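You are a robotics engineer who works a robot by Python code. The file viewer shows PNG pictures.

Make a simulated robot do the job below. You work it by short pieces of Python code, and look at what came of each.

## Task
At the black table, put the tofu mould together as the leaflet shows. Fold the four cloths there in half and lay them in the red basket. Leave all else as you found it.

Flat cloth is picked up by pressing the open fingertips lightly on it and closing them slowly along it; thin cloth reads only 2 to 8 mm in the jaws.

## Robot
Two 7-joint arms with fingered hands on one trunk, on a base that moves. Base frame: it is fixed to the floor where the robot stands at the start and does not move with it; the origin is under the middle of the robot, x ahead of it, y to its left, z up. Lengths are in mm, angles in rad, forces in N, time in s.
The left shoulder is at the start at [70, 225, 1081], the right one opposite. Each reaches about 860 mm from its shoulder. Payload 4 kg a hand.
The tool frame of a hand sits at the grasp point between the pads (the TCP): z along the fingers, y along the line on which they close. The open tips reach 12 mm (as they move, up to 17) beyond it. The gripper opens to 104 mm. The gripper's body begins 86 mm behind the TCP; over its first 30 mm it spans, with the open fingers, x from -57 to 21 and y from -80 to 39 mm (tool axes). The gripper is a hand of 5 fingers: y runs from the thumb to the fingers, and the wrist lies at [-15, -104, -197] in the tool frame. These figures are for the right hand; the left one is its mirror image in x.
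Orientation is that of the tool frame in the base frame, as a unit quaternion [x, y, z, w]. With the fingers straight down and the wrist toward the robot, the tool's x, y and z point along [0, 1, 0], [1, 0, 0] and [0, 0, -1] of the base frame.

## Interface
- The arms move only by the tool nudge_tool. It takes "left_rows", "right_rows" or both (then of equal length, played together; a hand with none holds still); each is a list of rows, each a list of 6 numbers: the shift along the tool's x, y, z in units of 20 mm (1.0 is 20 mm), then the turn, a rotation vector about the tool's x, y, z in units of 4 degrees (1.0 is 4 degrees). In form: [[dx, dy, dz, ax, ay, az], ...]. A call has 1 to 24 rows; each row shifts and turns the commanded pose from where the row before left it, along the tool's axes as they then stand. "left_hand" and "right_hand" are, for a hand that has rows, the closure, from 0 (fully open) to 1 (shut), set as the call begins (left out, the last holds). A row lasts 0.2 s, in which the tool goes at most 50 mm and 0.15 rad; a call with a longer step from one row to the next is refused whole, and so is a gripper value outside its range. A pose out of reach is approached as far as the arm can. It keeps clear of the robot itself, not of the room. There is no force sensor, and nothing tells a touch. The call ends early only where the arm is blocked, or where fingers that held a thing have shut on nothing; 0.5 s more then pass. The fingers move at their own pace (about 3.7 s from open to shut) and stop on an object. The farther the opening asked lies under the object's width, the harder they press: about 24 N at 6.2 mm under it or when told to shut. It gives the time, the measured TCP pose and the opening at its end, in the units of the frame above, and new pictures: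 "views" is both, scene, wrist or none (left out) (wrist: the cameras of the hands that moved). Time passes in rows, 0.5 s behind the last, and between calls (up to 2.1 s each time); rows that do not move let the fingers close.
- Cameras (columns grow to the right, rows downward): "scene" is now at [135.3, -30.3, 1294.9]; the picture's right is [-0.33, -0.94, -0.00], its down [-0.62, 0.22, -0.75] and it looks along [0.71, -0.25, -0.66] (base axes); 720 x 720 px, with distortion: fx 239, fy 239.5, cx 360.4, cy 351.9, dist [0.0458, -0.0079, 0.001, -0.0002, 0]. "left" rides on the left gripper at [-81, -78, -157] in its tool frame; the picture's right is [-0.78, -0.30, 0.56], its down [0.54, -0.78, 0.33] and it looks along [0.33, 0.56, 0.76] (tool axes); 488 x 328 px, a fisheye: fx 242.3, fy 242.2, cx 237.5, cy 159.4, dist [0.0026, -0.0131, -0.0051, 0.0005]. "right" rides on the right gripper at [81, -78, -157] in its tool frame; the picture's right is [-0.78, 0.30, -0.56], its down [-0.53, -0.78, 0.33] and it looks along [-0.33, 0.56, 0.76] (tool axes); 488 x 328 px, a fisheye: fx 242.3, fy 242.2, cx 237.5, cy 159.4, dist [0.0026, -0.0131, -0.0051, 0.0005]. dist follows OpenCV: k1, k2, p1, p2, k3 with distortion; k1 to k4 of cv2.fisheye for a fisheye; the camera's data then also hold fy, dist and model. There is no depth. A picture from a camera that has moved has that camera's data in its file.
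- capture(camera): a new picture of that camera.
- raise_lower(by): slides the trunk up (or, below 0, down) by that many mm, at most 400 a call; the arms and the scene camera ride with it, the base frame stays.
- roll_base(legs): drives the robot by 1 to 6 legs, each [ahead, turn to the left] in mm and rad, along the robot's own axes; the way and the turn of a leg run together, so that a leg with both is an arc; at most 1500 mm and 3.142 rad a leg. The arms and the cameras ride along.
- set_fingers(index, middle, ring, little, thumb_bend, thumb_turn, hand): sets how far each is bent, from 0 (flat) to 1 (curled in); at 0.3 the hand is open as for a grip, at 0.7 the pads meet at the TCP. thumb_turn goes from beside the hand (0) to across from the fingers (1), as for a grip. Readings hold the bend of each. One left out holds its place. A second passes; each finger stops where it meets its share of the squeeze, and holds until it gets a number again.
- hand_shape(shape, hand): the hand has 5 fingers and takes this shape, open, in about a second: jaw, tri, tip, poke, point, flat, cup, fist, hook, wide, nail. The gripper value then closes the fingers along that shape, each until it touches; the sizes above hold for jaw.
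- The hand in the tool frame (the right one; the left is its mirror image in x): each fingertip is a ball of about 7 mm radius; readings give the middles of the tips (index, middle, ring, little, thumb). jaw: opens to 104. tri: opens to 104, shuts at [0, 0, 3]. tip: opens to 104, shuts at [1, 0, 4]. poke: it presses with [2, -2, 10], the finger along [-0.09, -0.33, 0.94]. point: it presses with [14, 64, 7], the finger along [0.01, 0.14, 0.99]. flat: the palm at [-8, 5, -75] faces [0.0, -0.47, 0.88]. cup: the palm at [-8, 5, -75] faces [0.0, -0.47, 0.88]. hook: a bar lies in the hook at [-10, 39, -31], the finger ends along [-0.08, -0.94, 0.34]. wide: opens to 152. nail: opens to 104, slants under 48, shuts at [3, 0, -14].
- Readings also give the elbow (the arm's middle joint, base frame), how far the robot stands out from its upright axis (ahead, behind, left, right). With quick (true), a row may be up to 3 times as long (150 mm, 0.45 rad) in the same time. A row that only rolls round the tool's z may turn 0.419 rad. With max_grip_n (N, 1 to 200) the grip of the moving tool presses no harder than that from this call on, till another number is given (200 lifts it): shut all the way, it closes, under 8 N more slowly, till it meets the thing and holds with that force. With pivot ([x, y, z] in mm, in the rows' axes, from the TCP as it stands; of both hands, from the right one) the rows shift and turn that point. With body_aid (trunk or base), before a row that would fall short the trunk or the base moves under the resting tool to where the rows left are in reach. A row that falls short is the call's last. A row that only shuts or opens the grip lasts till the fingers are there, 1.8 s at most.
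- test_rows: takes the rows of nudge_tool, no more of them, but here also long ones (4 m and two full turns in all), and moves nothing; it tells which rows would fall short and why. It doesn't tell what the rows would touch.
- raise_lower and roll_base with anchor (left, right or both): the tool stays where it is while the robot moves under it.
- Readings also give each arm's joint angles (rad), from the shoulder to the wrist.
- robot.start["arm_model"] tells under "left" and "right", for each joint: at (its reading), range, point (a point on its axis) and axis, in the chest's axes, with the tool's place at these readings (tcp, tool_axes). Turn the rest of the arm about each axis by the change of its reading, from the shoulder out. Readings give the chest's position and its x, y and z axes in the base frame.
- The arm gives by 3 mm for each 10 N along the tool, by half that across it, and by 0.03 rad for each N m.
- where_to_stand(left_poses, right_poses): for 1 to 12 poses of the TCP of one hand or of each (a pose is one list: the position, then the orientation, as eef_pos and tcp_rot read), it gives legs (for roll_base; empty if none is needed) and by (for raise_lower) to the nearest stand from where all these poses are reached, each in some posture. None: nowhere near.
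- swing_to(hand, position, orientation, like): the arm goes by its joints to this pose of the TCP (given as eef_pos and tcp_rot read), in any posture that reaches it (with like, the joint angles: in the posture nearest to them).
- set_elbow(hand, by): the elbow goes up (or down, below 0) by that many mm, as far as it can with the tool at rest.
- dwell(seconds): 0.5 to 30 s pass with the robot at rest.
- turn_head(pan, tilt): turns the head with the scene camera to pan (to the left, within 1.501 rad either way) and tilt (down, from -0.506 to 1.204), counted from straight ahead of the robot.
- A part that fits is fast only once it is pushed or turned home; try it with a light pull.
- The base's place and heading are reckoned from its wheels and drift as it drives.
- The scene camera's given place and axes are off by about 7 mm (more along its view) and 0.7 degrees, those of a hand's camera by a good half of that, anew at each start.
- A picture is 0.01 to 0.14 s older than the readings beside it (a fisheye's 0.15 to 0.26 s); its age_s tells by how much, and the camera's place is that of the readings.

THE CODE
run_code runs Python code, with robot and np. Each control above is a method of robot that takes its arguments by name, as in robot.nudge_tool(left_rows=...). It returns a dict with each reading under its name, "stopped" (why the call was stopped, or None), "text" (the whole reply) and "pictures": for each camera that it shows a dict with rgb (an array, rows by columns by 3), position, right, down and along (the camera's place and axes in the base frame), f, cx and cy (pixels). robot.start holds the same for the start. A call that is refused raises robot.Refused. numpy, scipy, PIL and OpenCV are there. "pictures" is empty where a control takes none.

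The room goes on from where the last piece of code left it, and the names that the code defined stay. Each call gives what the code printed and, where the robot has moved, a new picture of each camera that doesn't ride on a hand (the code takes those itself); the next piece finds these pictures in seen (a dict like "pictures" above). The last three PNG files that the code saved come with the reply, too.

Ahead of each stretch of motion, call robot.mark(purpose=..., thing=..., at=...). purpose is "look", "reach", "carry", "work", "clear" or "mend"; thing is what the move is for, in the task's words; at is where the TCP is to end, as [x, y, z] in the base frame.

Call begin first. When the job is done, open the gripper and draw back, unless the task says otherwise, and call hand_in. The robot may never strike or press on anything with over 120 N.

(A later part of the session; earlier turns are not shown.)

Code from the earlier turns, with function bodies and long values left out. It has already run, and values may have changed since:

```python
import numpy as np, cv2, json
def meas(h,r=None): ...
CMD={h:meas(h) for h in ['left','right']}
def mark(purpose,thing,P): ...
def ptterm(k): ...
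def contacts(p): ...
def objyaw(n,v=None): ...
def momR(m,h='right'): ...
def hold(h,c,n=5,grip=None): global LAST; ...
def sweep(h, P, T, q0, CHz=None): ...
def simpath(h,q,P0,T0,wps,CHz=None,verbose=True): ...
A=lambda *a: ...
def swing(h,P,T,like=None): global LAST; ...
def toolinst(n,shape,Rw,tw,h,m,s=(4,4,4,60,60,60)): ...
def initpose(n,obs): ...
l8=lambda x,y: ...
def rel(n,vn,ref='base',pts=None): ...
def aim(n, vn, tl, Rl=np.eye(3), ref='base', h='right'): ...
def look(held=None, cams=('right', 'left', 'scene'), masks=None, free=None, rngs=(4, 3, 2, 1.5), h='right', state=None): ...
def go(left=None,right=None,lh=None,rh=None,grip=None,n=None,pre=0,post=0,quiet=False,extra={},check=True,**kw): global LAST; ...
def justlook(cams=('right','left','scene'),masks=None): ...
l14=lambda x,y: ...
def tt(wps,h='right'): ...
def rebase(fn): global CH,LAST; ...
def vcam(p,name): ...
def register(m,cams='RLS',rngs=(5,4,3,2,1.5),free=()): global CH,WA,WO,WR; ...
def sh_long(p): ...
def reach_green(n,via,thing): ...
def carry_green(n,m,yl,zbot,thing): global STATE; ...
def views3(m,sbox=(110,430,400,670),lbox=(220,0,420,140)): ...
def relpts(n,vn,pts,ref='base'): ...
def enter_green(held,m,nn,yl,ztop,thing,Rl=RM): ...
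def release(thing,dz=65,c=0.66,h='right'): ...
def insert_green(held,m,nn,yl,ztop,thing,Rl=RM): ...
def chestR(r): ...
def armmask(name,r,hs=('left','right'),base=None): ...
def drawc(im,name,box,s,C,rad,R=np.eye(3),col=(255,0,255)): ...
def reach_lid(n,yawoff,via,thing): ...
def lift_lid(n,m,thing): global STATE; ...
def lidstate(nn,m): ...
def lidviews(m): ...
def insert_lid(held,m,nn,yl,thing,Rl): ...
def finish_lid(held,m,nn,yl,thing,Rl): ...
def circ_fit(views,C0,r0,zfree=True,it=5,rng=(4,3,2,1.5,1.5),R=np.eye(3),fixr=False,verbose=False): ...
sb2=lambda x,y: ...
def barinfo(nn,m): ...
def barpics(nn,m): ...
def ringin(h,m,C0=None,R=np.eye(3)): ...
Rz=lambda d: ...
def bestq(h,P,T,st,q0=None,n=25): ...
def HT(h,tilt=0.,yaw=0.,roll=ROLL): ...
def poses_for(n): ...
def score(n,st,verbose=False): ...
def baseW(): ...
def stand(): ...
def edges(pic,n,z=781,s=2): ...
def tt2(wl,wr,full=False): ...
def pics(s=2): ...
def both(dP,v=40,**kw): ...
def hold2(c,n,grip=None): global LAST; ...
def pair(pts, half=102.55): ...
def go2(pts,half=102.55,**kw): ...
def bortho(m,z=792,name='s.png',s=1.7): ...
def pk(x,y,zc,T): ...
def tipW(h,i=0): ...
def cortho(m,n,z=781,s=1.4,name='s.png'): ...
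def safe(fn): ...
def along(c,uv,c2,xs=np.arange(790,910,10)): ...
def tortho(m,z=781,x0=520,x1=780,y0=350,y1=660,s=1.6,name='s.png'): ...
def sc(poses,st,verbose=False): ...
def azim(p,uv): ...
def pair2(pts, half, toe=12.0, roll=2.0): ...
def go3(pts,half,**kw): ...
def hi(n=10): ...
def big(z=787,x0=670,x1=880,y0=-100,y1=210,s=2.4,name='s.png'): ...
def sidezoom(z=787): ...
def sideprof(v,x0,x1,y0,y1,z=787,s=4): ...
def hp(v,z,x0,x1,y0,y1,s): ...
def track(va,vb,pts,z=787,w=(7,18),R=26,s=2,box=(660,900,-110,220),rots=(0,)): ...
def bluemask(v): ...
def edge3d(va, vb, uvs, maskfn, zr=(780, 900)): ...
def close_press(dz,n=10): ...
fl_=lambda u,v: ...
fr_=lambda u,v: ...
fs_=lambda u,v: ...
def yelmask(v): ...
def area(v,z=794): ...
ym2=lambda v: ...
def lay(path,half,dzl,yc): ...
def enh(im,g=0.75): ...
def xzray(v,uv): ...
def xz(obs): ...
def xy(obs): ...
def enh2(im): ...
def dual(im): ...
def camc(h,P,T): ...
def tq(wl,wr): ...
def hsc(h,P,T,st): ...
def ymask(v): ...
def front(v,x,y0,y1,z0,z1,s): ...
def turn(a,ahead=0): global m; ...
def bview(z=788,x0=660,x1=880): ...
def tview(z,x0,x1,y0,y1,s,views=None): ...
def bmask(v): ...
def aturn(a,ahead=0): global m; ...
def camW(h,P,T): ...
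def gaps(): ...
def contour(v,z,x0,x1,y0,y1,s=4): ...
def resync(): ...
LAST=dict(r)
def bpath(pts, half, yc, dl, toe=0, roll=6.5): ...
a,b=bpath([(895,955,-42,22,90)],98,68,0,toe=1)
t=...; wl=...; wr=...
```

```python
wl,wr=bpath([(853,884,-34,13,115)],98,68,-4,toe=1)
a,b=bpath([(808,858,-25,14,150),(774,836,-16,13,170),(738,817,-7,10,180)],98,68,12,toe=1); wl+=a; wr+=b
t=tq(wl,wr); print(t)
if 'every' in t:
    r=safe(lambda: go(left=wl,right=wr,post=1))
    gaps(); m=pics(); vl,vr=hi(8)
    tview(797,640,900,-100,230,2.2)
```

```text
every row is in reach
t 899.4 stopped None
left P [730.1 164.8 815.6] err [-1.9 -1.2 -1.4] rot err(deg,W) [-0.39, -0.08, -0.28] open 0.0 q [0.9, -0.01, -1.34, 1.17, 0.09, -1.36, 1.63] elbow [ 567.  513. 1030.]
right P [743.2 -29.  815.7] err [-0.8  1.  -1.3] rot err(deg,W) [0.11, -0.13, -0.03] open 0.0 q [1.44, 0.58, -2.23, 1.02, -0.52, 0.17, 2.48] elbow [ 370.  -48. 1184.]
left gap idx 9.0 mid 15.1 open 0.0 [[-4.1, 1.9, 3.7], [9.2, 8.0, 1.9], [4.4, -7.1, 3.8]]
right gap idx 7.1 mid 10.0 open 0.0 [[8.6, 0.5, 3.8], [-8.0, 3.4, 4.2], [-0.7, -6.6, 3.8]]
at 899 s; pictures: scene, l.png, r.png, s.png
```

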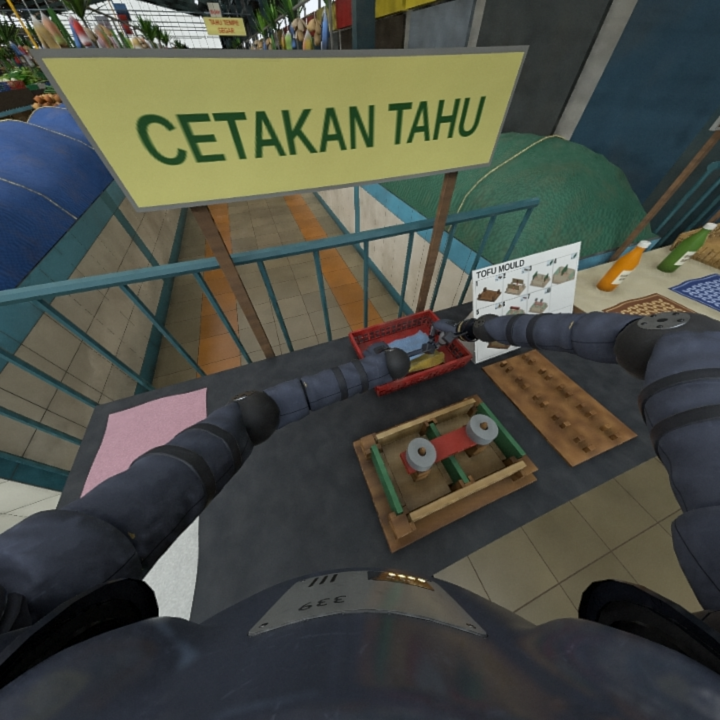

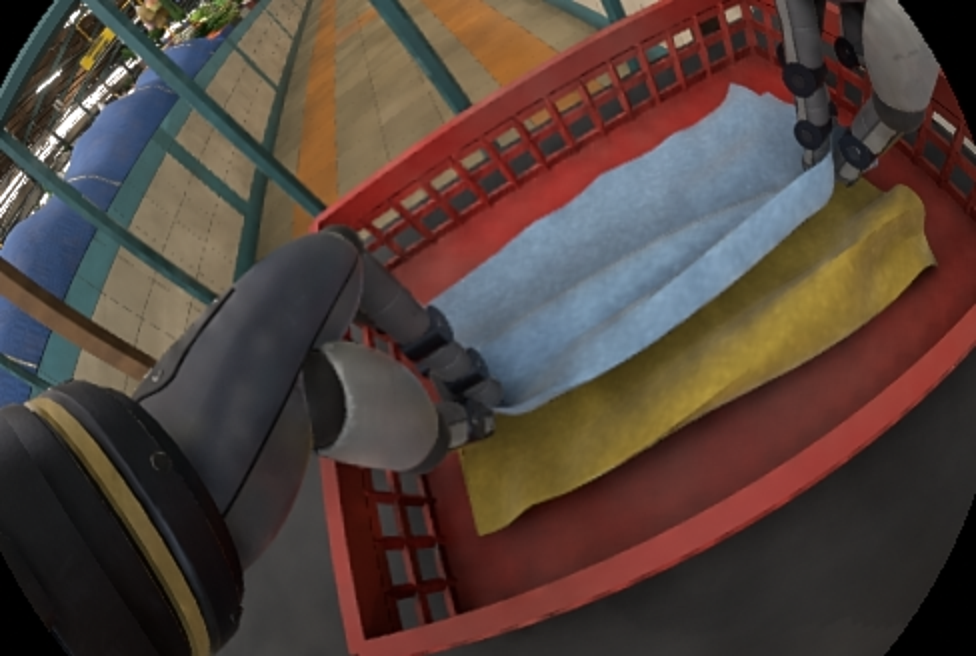

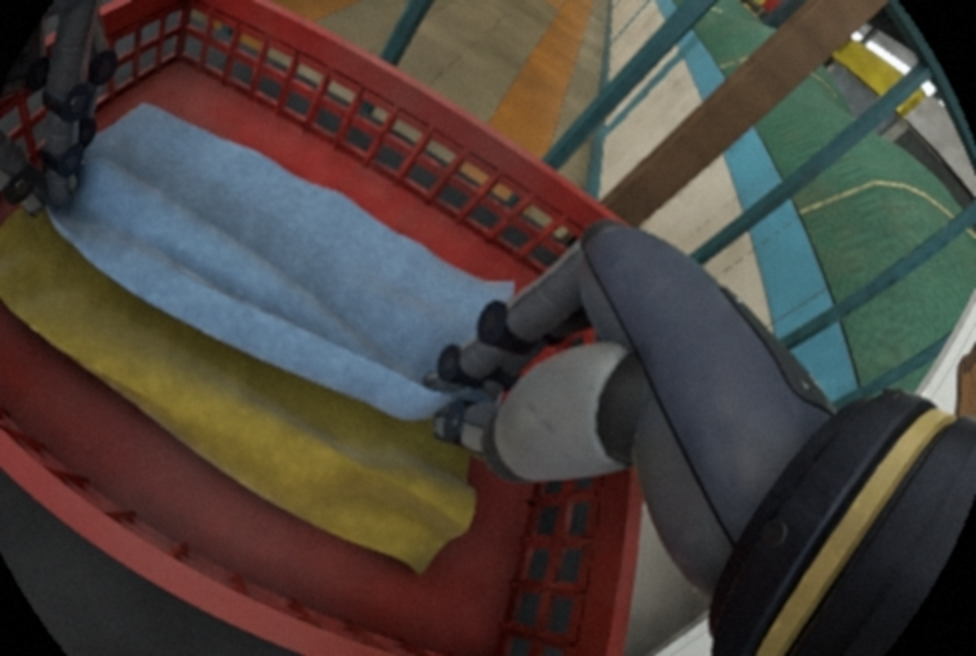

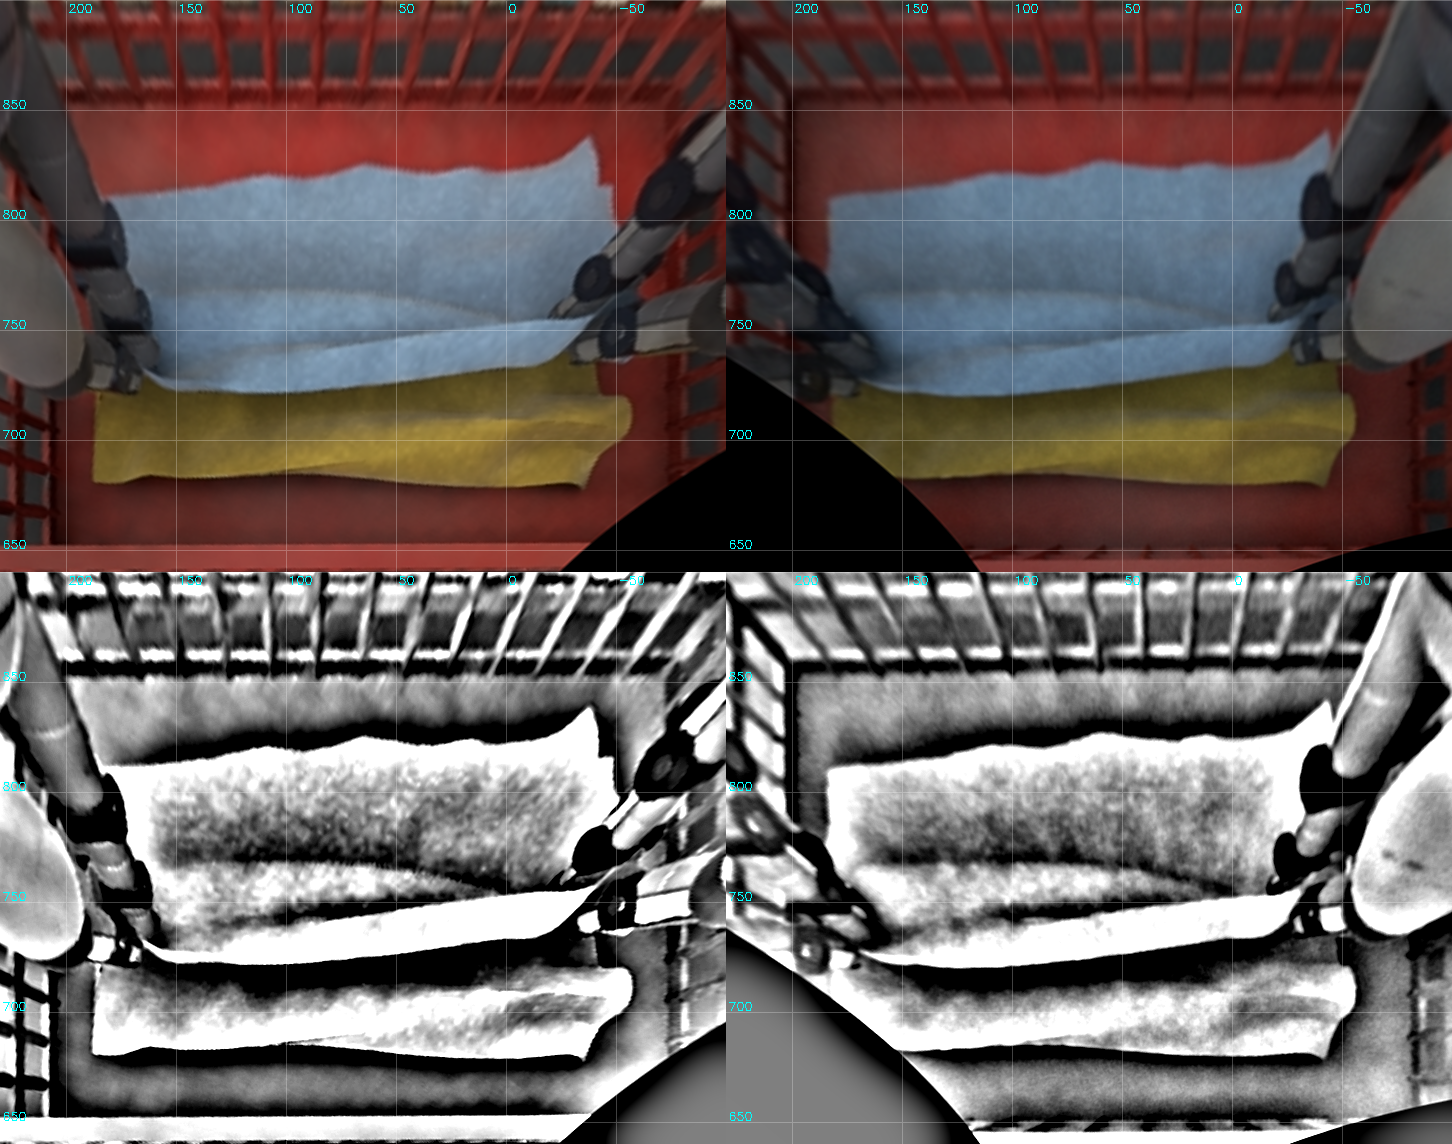

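```python
mark('clear','blue cloth',A(735,68,895))
wl,wr=bpath([(721,815,-11,3,180)],98,68,12,toe=1)
safe(lambda: go(left=wl,right=wr,lh=0.70,rh=0.70,post=1,quiet=True,check=False))
wl,wr=bpath([(716,845,-12,10,180),(728,895,-16,18,180)],100,68,12,toe=1)
safe(lambda: go(left=wl,right=wr,post=1))
gaps(); m=pics(); vl,vr=hi(12)
tview(799,640,900,-100,230,2.2)
```

```text
t 903.7 stopped None
left P [721.6 169.  893. ] err [-0.4  1.  -2. ] rot err(deg,W) [0.11, 0.36, -0.23] open 29.3 q [0.96, 0.02, -1.36, 1.4, 0.01, -1.57, 1.64] elbow [ 582.  520. 1046.]
right P [732.9 -34.4 893.9] err [-1.1 -2.4 -1.1] rot err(deg,W) [0.16, 0.32, -0.37] open 31.6 q [1.62, 0.75, -2.26, 1.32, -0.51, 0.03, 2.44] elbow [ 326.  -80. 1231.]
left gap idx 47.6 mid 47.5 open 29.3 [[-7.9, 23.3, 4.2], [8.5, 23.2, 3.7], [-0.2, -24.3, 3.7]]
right gap idx 46.0 mid 46.8 open 31.6 [[7.9, 22.1, 3.8], [-9.3, 22.9, 4.6], [-0.7, -23.9, 3.9]]
at 904 s; pictures: scene, l.png, r.png, s.png
```

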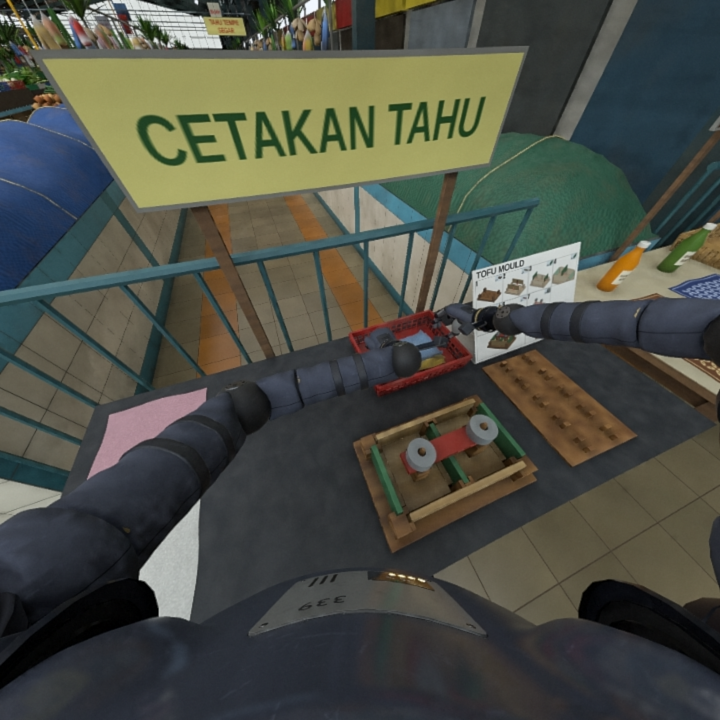

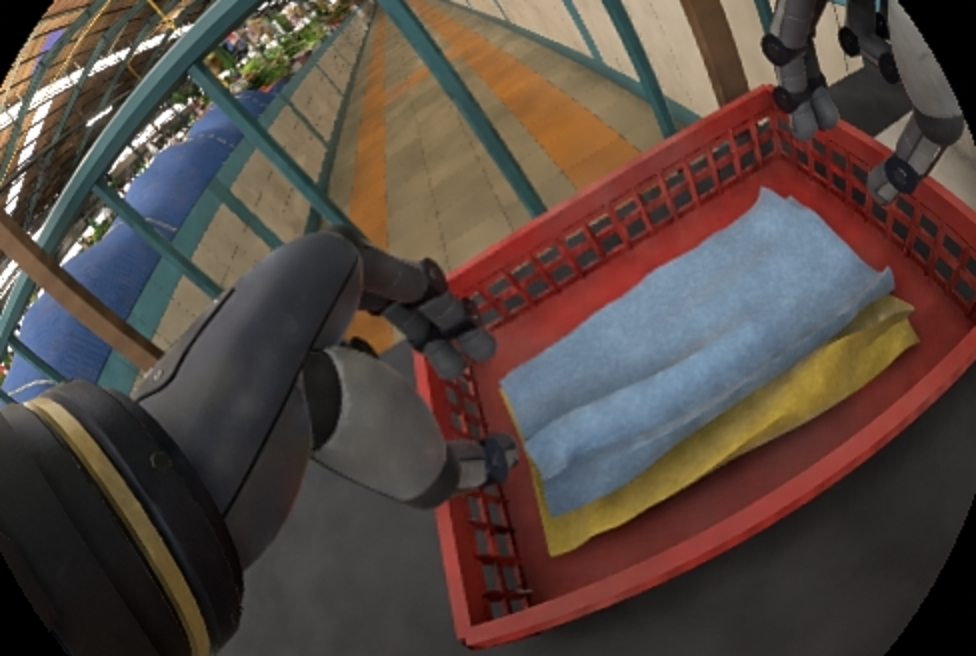

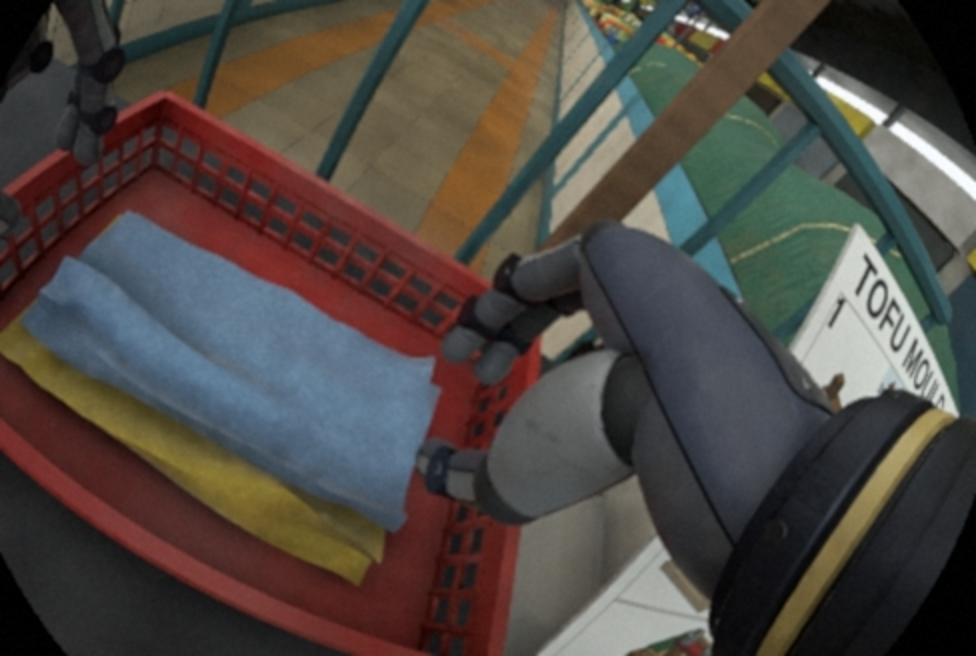

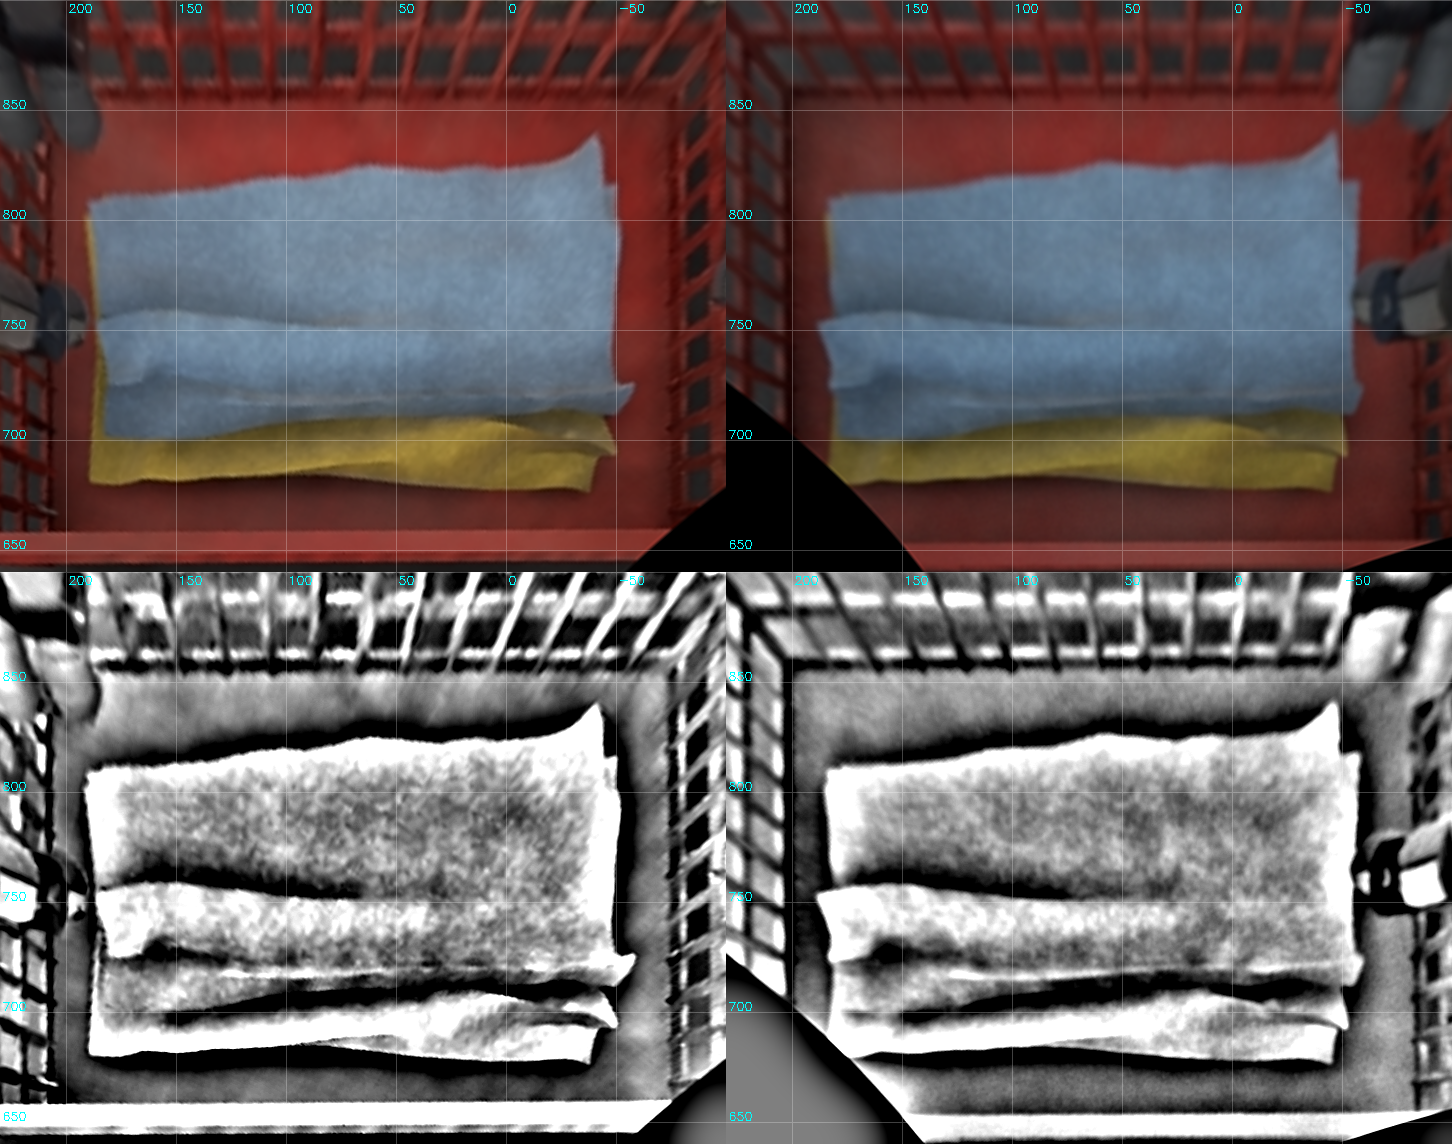

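```python
st0=stand(); print(st0)
for hd in (10,15,20,25,30):
    st=(st0[0],st0[1],hd,st0[3])
    print(hd,'pink',sc([(745,830,790,-1.5,104,5),(745,830,850,-5,104,5),(740,760,980,-36,100,6.5)],st))
for hd in (20,30,40,50,60):
  for z in (1230,1330,1400):
    st=(st0[0],st0[1],hd,z)
    print(hd,z,'white',sc([(425,836,790,-1.5,104,5),(440,836,900,-5,104,5),(560,780,960,-20,100,6.5)],st))
```

```text
(np.float64(186.48861294605098), np.float64(446.61588758979957), np.float64(-21.18675331957237), np.float64(1232.5))
10 pink [-0.0, 0.11, 0.35]
15 pink [0.17, 0.24, 0.29]
20 pink [0.31, 0.37, 0.23]
25 pink [0.37, 0.49, 0.18]
30 pink [0.14, 0.48, 0.13]
20 1230 white [0.11, 0.02, 0.06]
20 1330 white [0.1, 0.1, 0.04]
20 1400 white [-0.01, 0.12, 0.21]
30 1230 white [0.06, 0.07, 0.08]
30 1330 white [0.23, 0.02, -0.01]
30 1400 white [0.15, 0.2, 0.11]
40 1230 white [-0.0, 0.11, 0.09]
40 1330 white [0.24, -0.0, -0.0]
40 1400 white [0.29, 0.11, 0.04]
50 1230 white [0.02, 0.02, -0.01]
50 1330 white [0.17, 0.0, -0.0]
50 1400 white [0.22, 0.04, -0.07]
60 1230 white [0.02, -0.1, -0.17]
60 1330 white [0.11, 0.02, -0.15]
60 1400 white [0.31, -0.02, -0.06]
at 904 s; pictures: none, as the robot has not moved
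```

```python
for back in (0,100,200,300):
    x=st0[0]-back*np.cos(np.radians(-21)); y=st0[1]-back*np.sin(np.radians(-21))
    for hd in (15,25,35):
        st=(x,y,hd,1232)
        print(back,round(x),round(y),hd,'white',sc([(425,836,790,-1.5,104,5),(440,836,900,-5,104,5),(520,800,980,-20,100,6.5)],st))
```

```text
0 186 447 15 white [0.06, -0.08, 0.03]
0 186 447 25 white [0.1, 0.05, 0.07]
0 186 447 35 white [0.03, 0.09, 0.11]
100 93 482 15 white [0.25, 0.12, 0.05]
100 93 482 25 white [0.2, 0.08, 0.09]
100 93 482 35 white [0.13, 0.11, 0.1]
200 0 518 15 white [0.43, 0.27, 0.25]
200 0 518 25 white [0.36, 0.2, 0.15]
200 0 518 35 white [0.3, 0.13, 0.07]
300 -94 554 15 white [0.55, 0.45, 0.49]
300 -94 554 25 white [0.55, 0.38, 0.41]
300 -94 554 35 white [0.5, 0.33, 0.35]
at 904 s; pictures: none, as the robot has not moved
```

```python
def rotabout(P,a):
    c=A(st0[0],st0[1],0); return c+Rz(a)@(P-c)
dA=43
wl=[(A(760,260,945),HT('left',-18,-15,6),30),(rotabout(A(690,879,940),-dA),HT('left',-15,-dA+3,5),30)]
wr=[(A(720,70,945),HT('right',-18,-15,6),30),(rotabout(A(690,671,940),-dA),HT('right',-15,-dA+3,5),30)]
print(wl[-1][0],wr[-1][0]); t=tq(wl,wr); print(t)
if 'every' in t:
    mark('reach','pink cloth',A(745,830,850))
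    r=safe(lambda: go(left=wl,right=wr,lh=0.38,rh=0.38))
```

```text
[849.6 419.4 940. ] [707.8 267.3 940. ]
every row is in reach
t 907.2 stopped None
left P [850.  419.9 936.7] err [ 0.4  0.5 -3.3] rot err(deg,W) [-0.26, -0.08, -0.0] open 64.7 q [1.14, 0.97, -1.41, 1.7, 0.82, -0.57, 0.73] elbow [ 601.  806. 1154.]
right P [707.  265.6 938.9] err [-0.8 -1.7 -1.1] rot err(deg,W) [0.18, 0.17, -0.04] open 64.7 q [1.59, 0.1, -2.02, 1.75, 0.66, -1.53, 2.22] elbow [ 471.   75. 1235.]
at 907 s; pictures: scene
```

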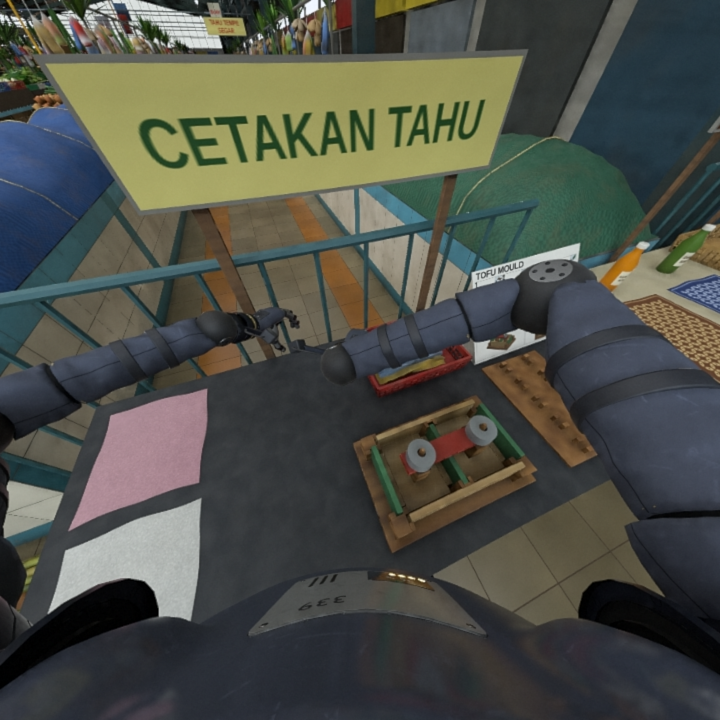

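```python
r=rebase(lambda: robot.roll_base(legs=[[0,0.75]]))
print(np.round(stand(),1),{h:CMD[h][0].round(1) for h in CMD})
TL=HT('left',-1.3,0,4); TR=HT('right',-1.3,0,4)
wl=[(A(735,925,865),TL,25)]; wr=[(A(735,717,865),TR,25)]
t=tq(wl+[(A(748,936,790),TL,20)],wr+[(A(742,724,790),TR,20)]); print(t)
if 'every' in t:
    safe(lambda: go(left=wl,right=wr,post=1))
    m=pics(); vl,vr=hi(8)
    tview(781,570,920,670,1000,2)
```

```text
None [416.6, -357.6, 0.66] [ 186.8  446.1 1236.8]
[ 186.8  446.1   20.8 1236.8] {'left': array([696. , 871.6, 936.5]), 'right': array([694.2, 662.6, 938.5])}
every row is in reach
t 912.2 stopped None
left P [734.8 925.9 865.6] err [-0.2  0.9  0.6] rot err(deg,W) [-0.07, -0.14, 0.13] open 64.7 q [1.2, 0.73, -1.5, 1.15, 1.4, -0.62, 0.1] elbow [ 327.  959. 1145.]
right P [735.2 717.1 865.8] err [0.2 0.1 0.8] rot err(deg,W) [0.02, -0.29, 0.12] open 64.7 q [1.41, -0.02, -1.93, 1.22, 0.82, -1.26, 1.92] elbow [ 625.  400. 1177.]
at 912 s; pictures: scene, l.png, r.png, s.png
```

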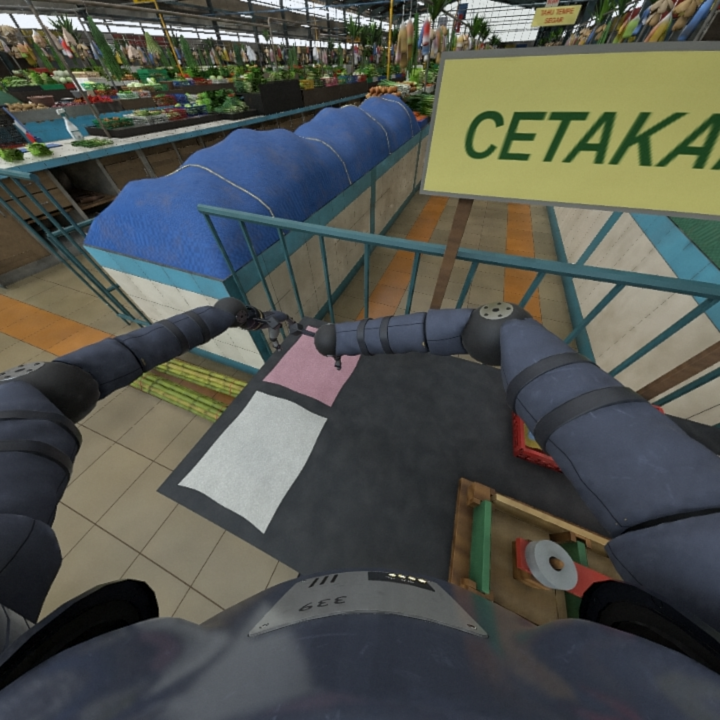

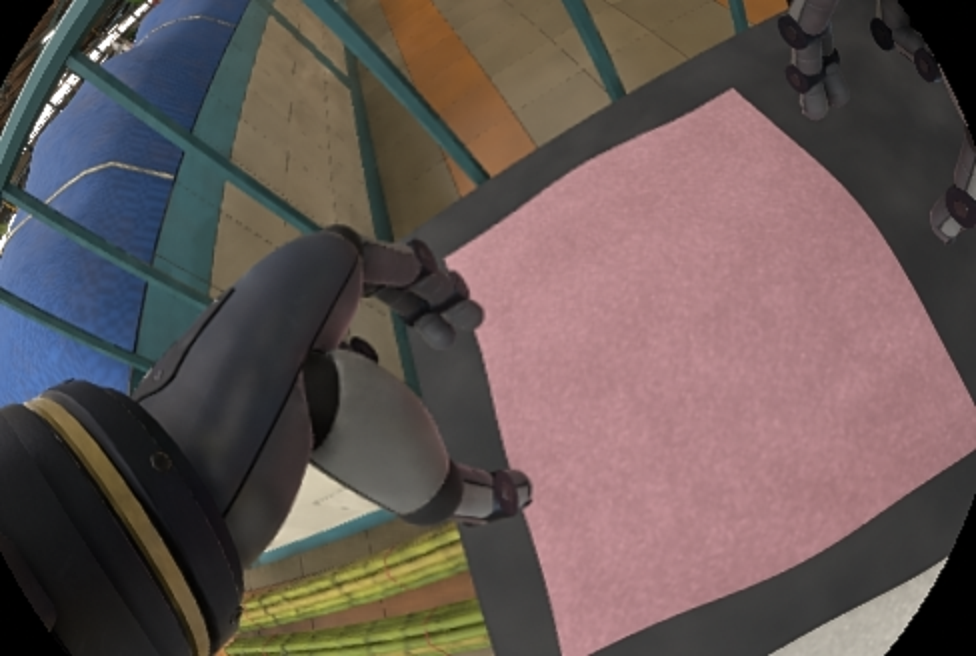

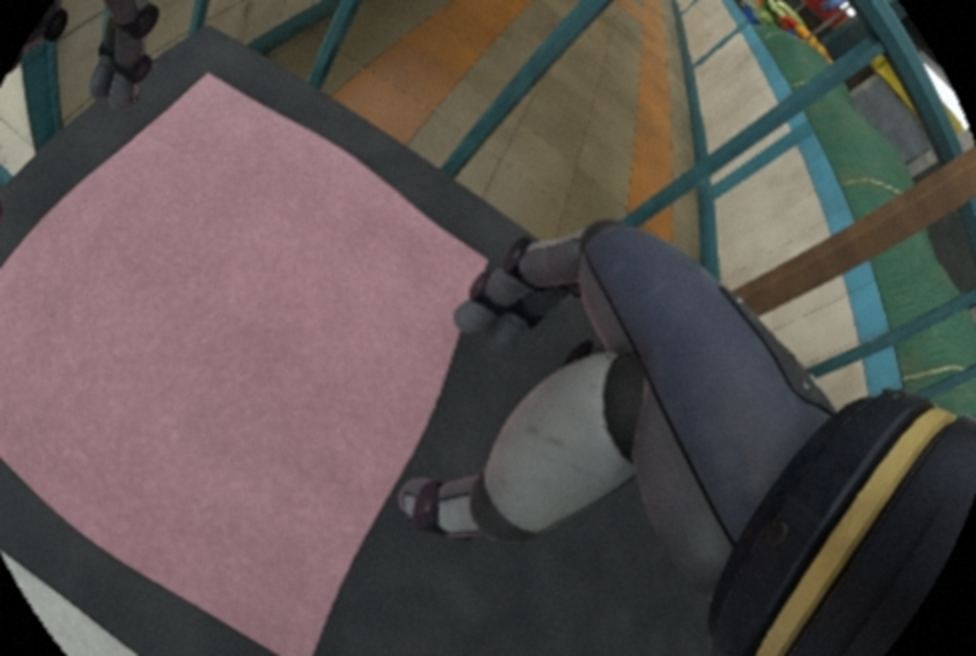

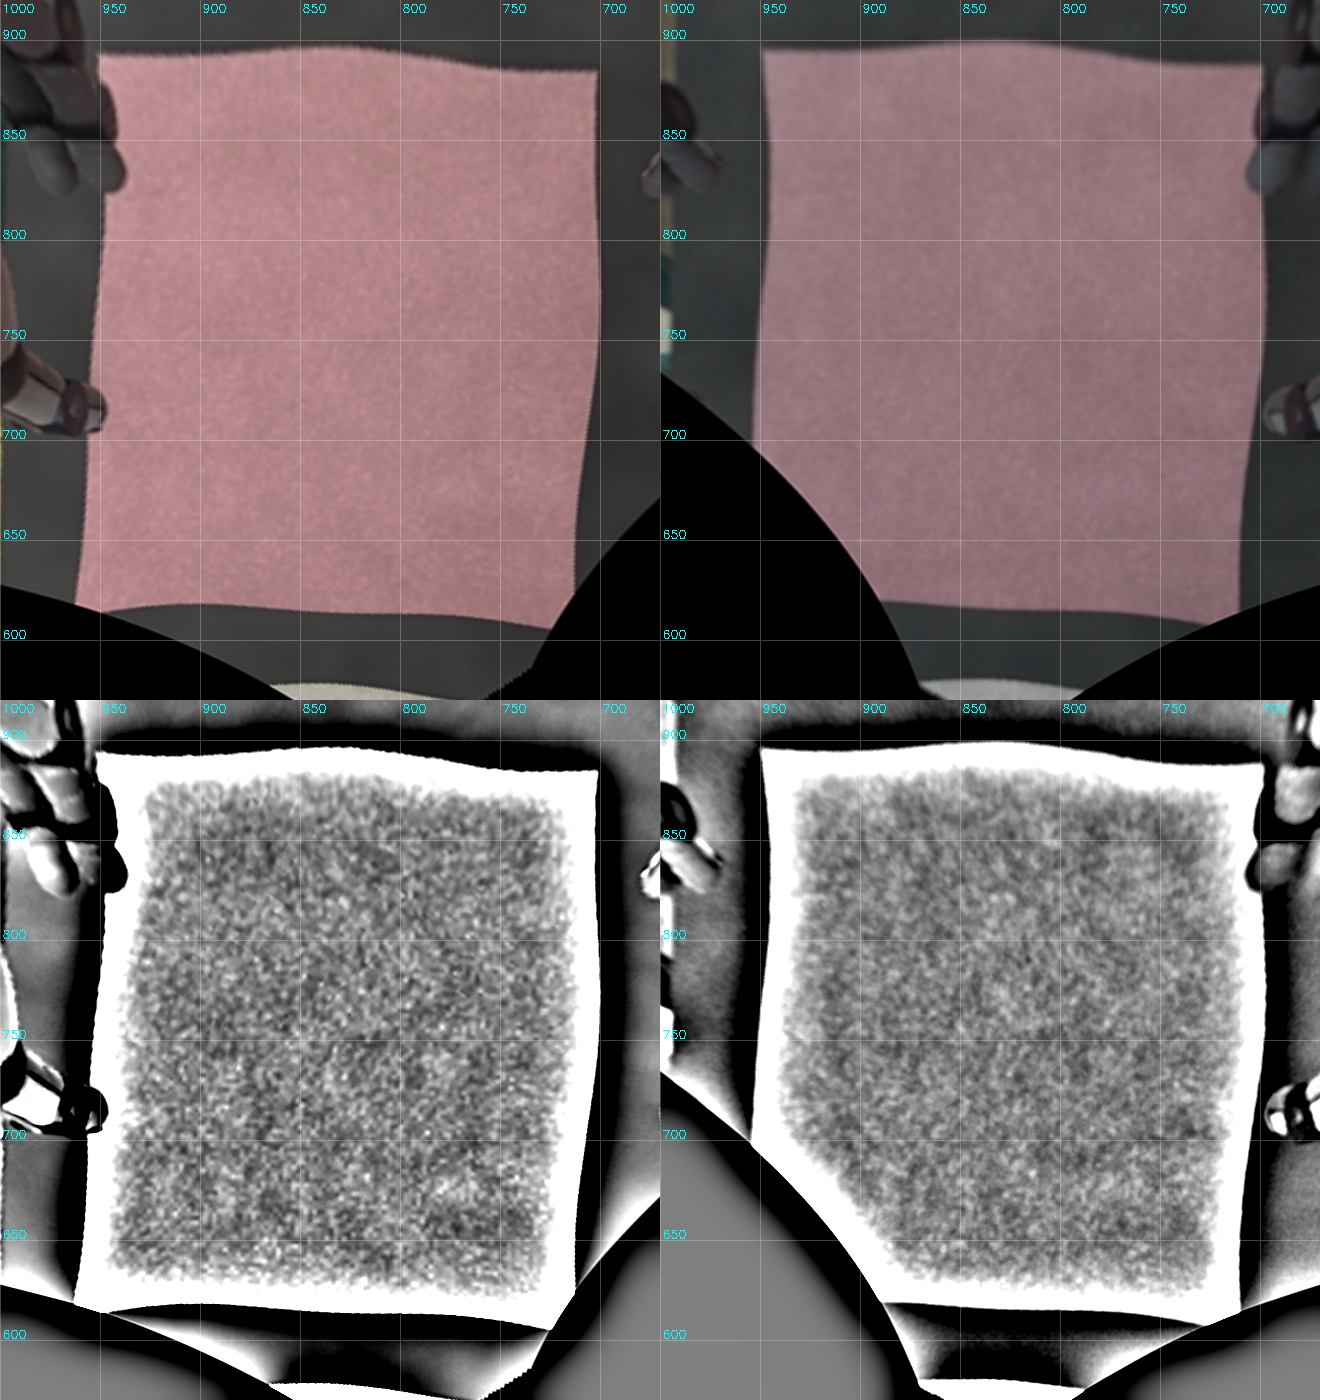

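```python
TL=HT('left',-1.3,-3.5,4); TR=HT('right',-1.3,-1.5,4)
PL=A(754,931,790.8); PR=A(746.5,722,790.6)
print(np.linalg.norm(camW('left',PL,TL)-camW('right',PR,TR)))
mark('reach','pink cloth',(PL+PR)/2)
safe(lambda: go(left=[(PL+A(0,0,16),TL,20),(PL,TL,6)],right=[(PR+A(0,0,16),TR,20),(PR,TR,6)],post=1))
for h in ('left','right'): print(h,[tipW(h,i).round(1) for i in (0,1,4)],LAST[h+'_bend'])
m=pics(); vl,vr=hi(8)
tview(781,570,920,670,1000,2)
```

```text
72.31653633919221
t 914.1 stopped None
left P [753.2 931.1 792.6] err [-0.8  0.1  1.8] rot err(deg,W) [-0.23, 0.03, 0.19] open 64.7 q [1.09, 0.55, -1.42, 0.8, 1.63, -0.58, -0.32] elbow [ 361.  918. 1098.]
right P [746.6 722.1 792.2] err [0.1 0.1 1.6] rot err(deg,W) [-0.23, 0.13, 0.23] open 64.7 q [1.11, -0.07, -1.66, 0.96, 0.51, -1.24, 1.74] elbow [ 590.  405. 1083.]
left [array([791.6, 919.6, 789.6]), array([792.2, 938. , 788.9]), array([713.4, 933. , 789.1])] [0.45, 0.45, 0.95, 0.96, 0.45, 1.0]
right [array([785.5, 728.8, 790. ]), array([785. , 712.5, 788.2]), array([705.9, 723.6, 788.4])] [0.45, 0.45, 0.95, 0.96, 0.45, 0.99]
at 914 s; pictures: scene, l.png, r.png, s.png
```

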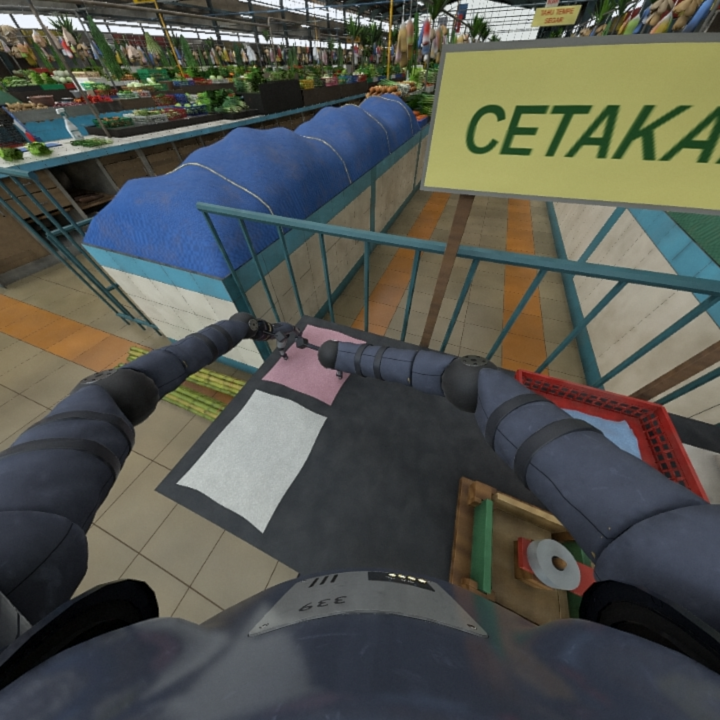

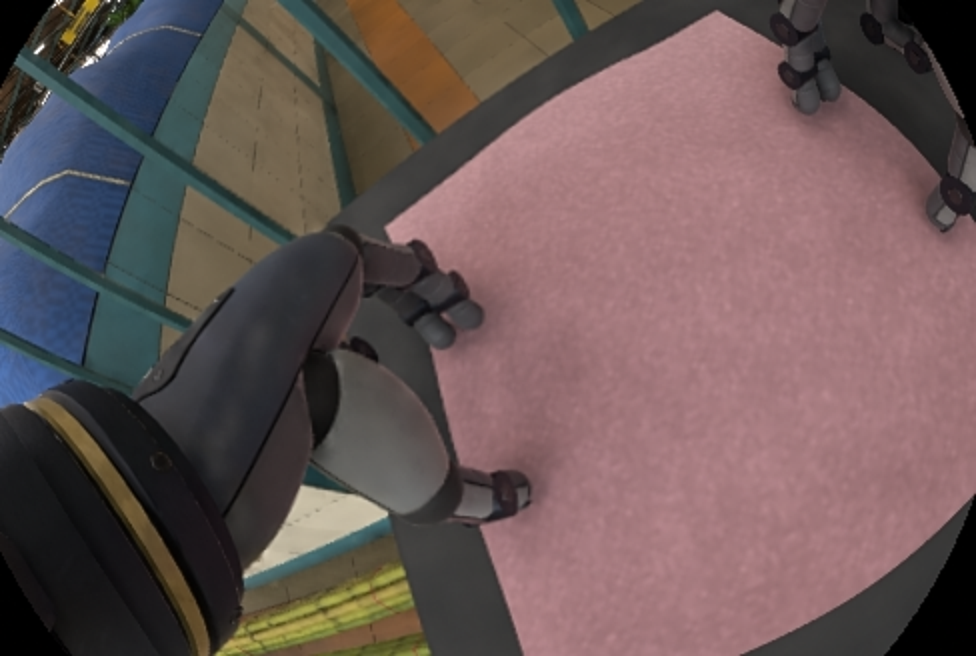

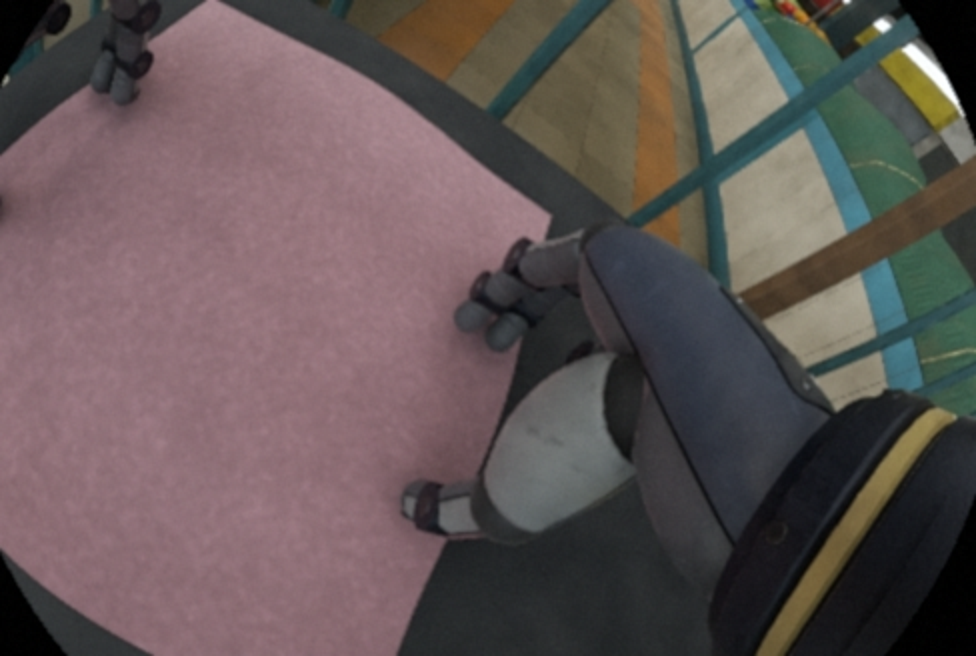

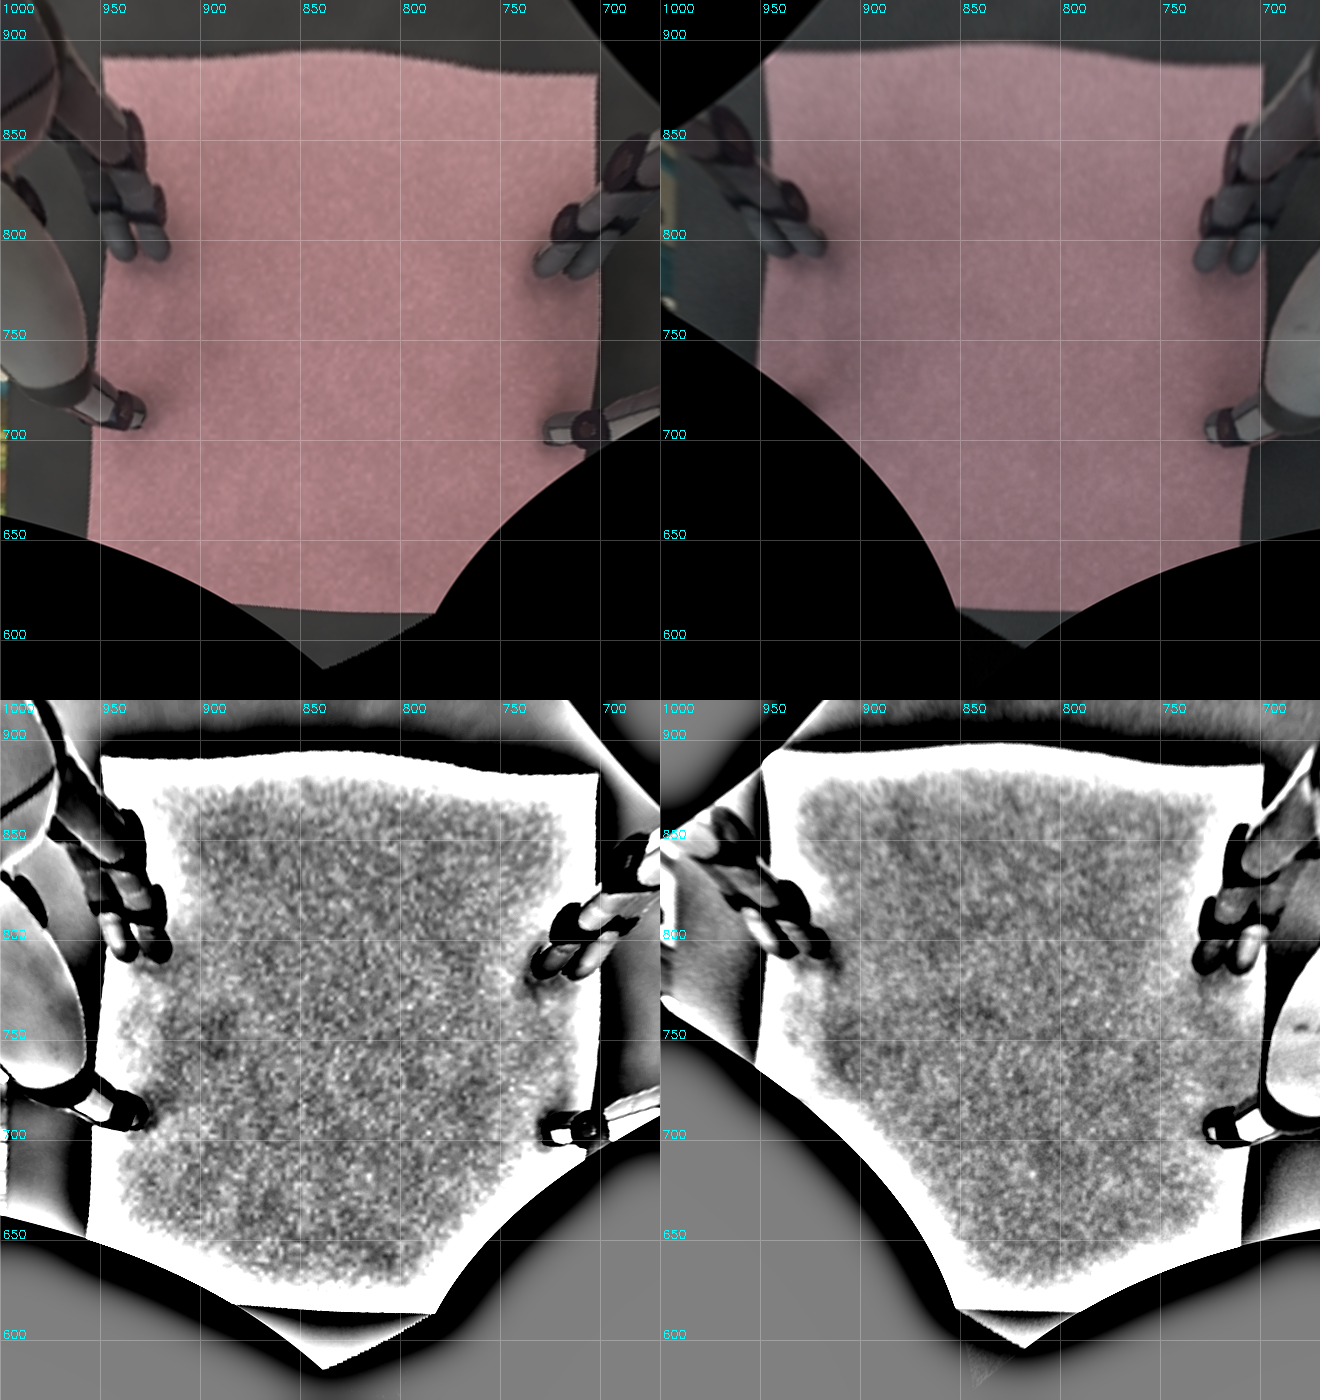

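```python
mark('work','pink cloth',(PL+PR)/2)
for h in ('left','right'):
    r=robot.set_fingers(thumb_bend=0.59,hand=h); LAST=dict(r); print(r['stopped'],r['time_s'])
for h in ('left','right'): print(h,[tipW(h,i).round(1) for i in (0,1,4)],LAST[h+'_bend'],meas(h)[0].round(1))
m=pics(); vl,vr=hi(8)
tview(781,570,920,670,1000,2)
```

```text
None 915.1
None 916.0
left [array([790.8, 919.4, 790. ]), array([791.4, 937.8, 789.2]), array([728.4, 929.8, 788.5])] [0.45, 0.45, 0.95, 0.96, 0.55, 1.0] [752.4 930.9 793. ]
right [array([783.3, 729.1, 790.4]), array([782.8, 712.8, 788.5]), array([716.6, 725.6, 787.8])] [0.45, 0.45, 0.95, 0.96, 0.53, 0.99] [744.4 722.3 792.6]
at 916 s; pictures: scene, l.png, r.png, s.png
```

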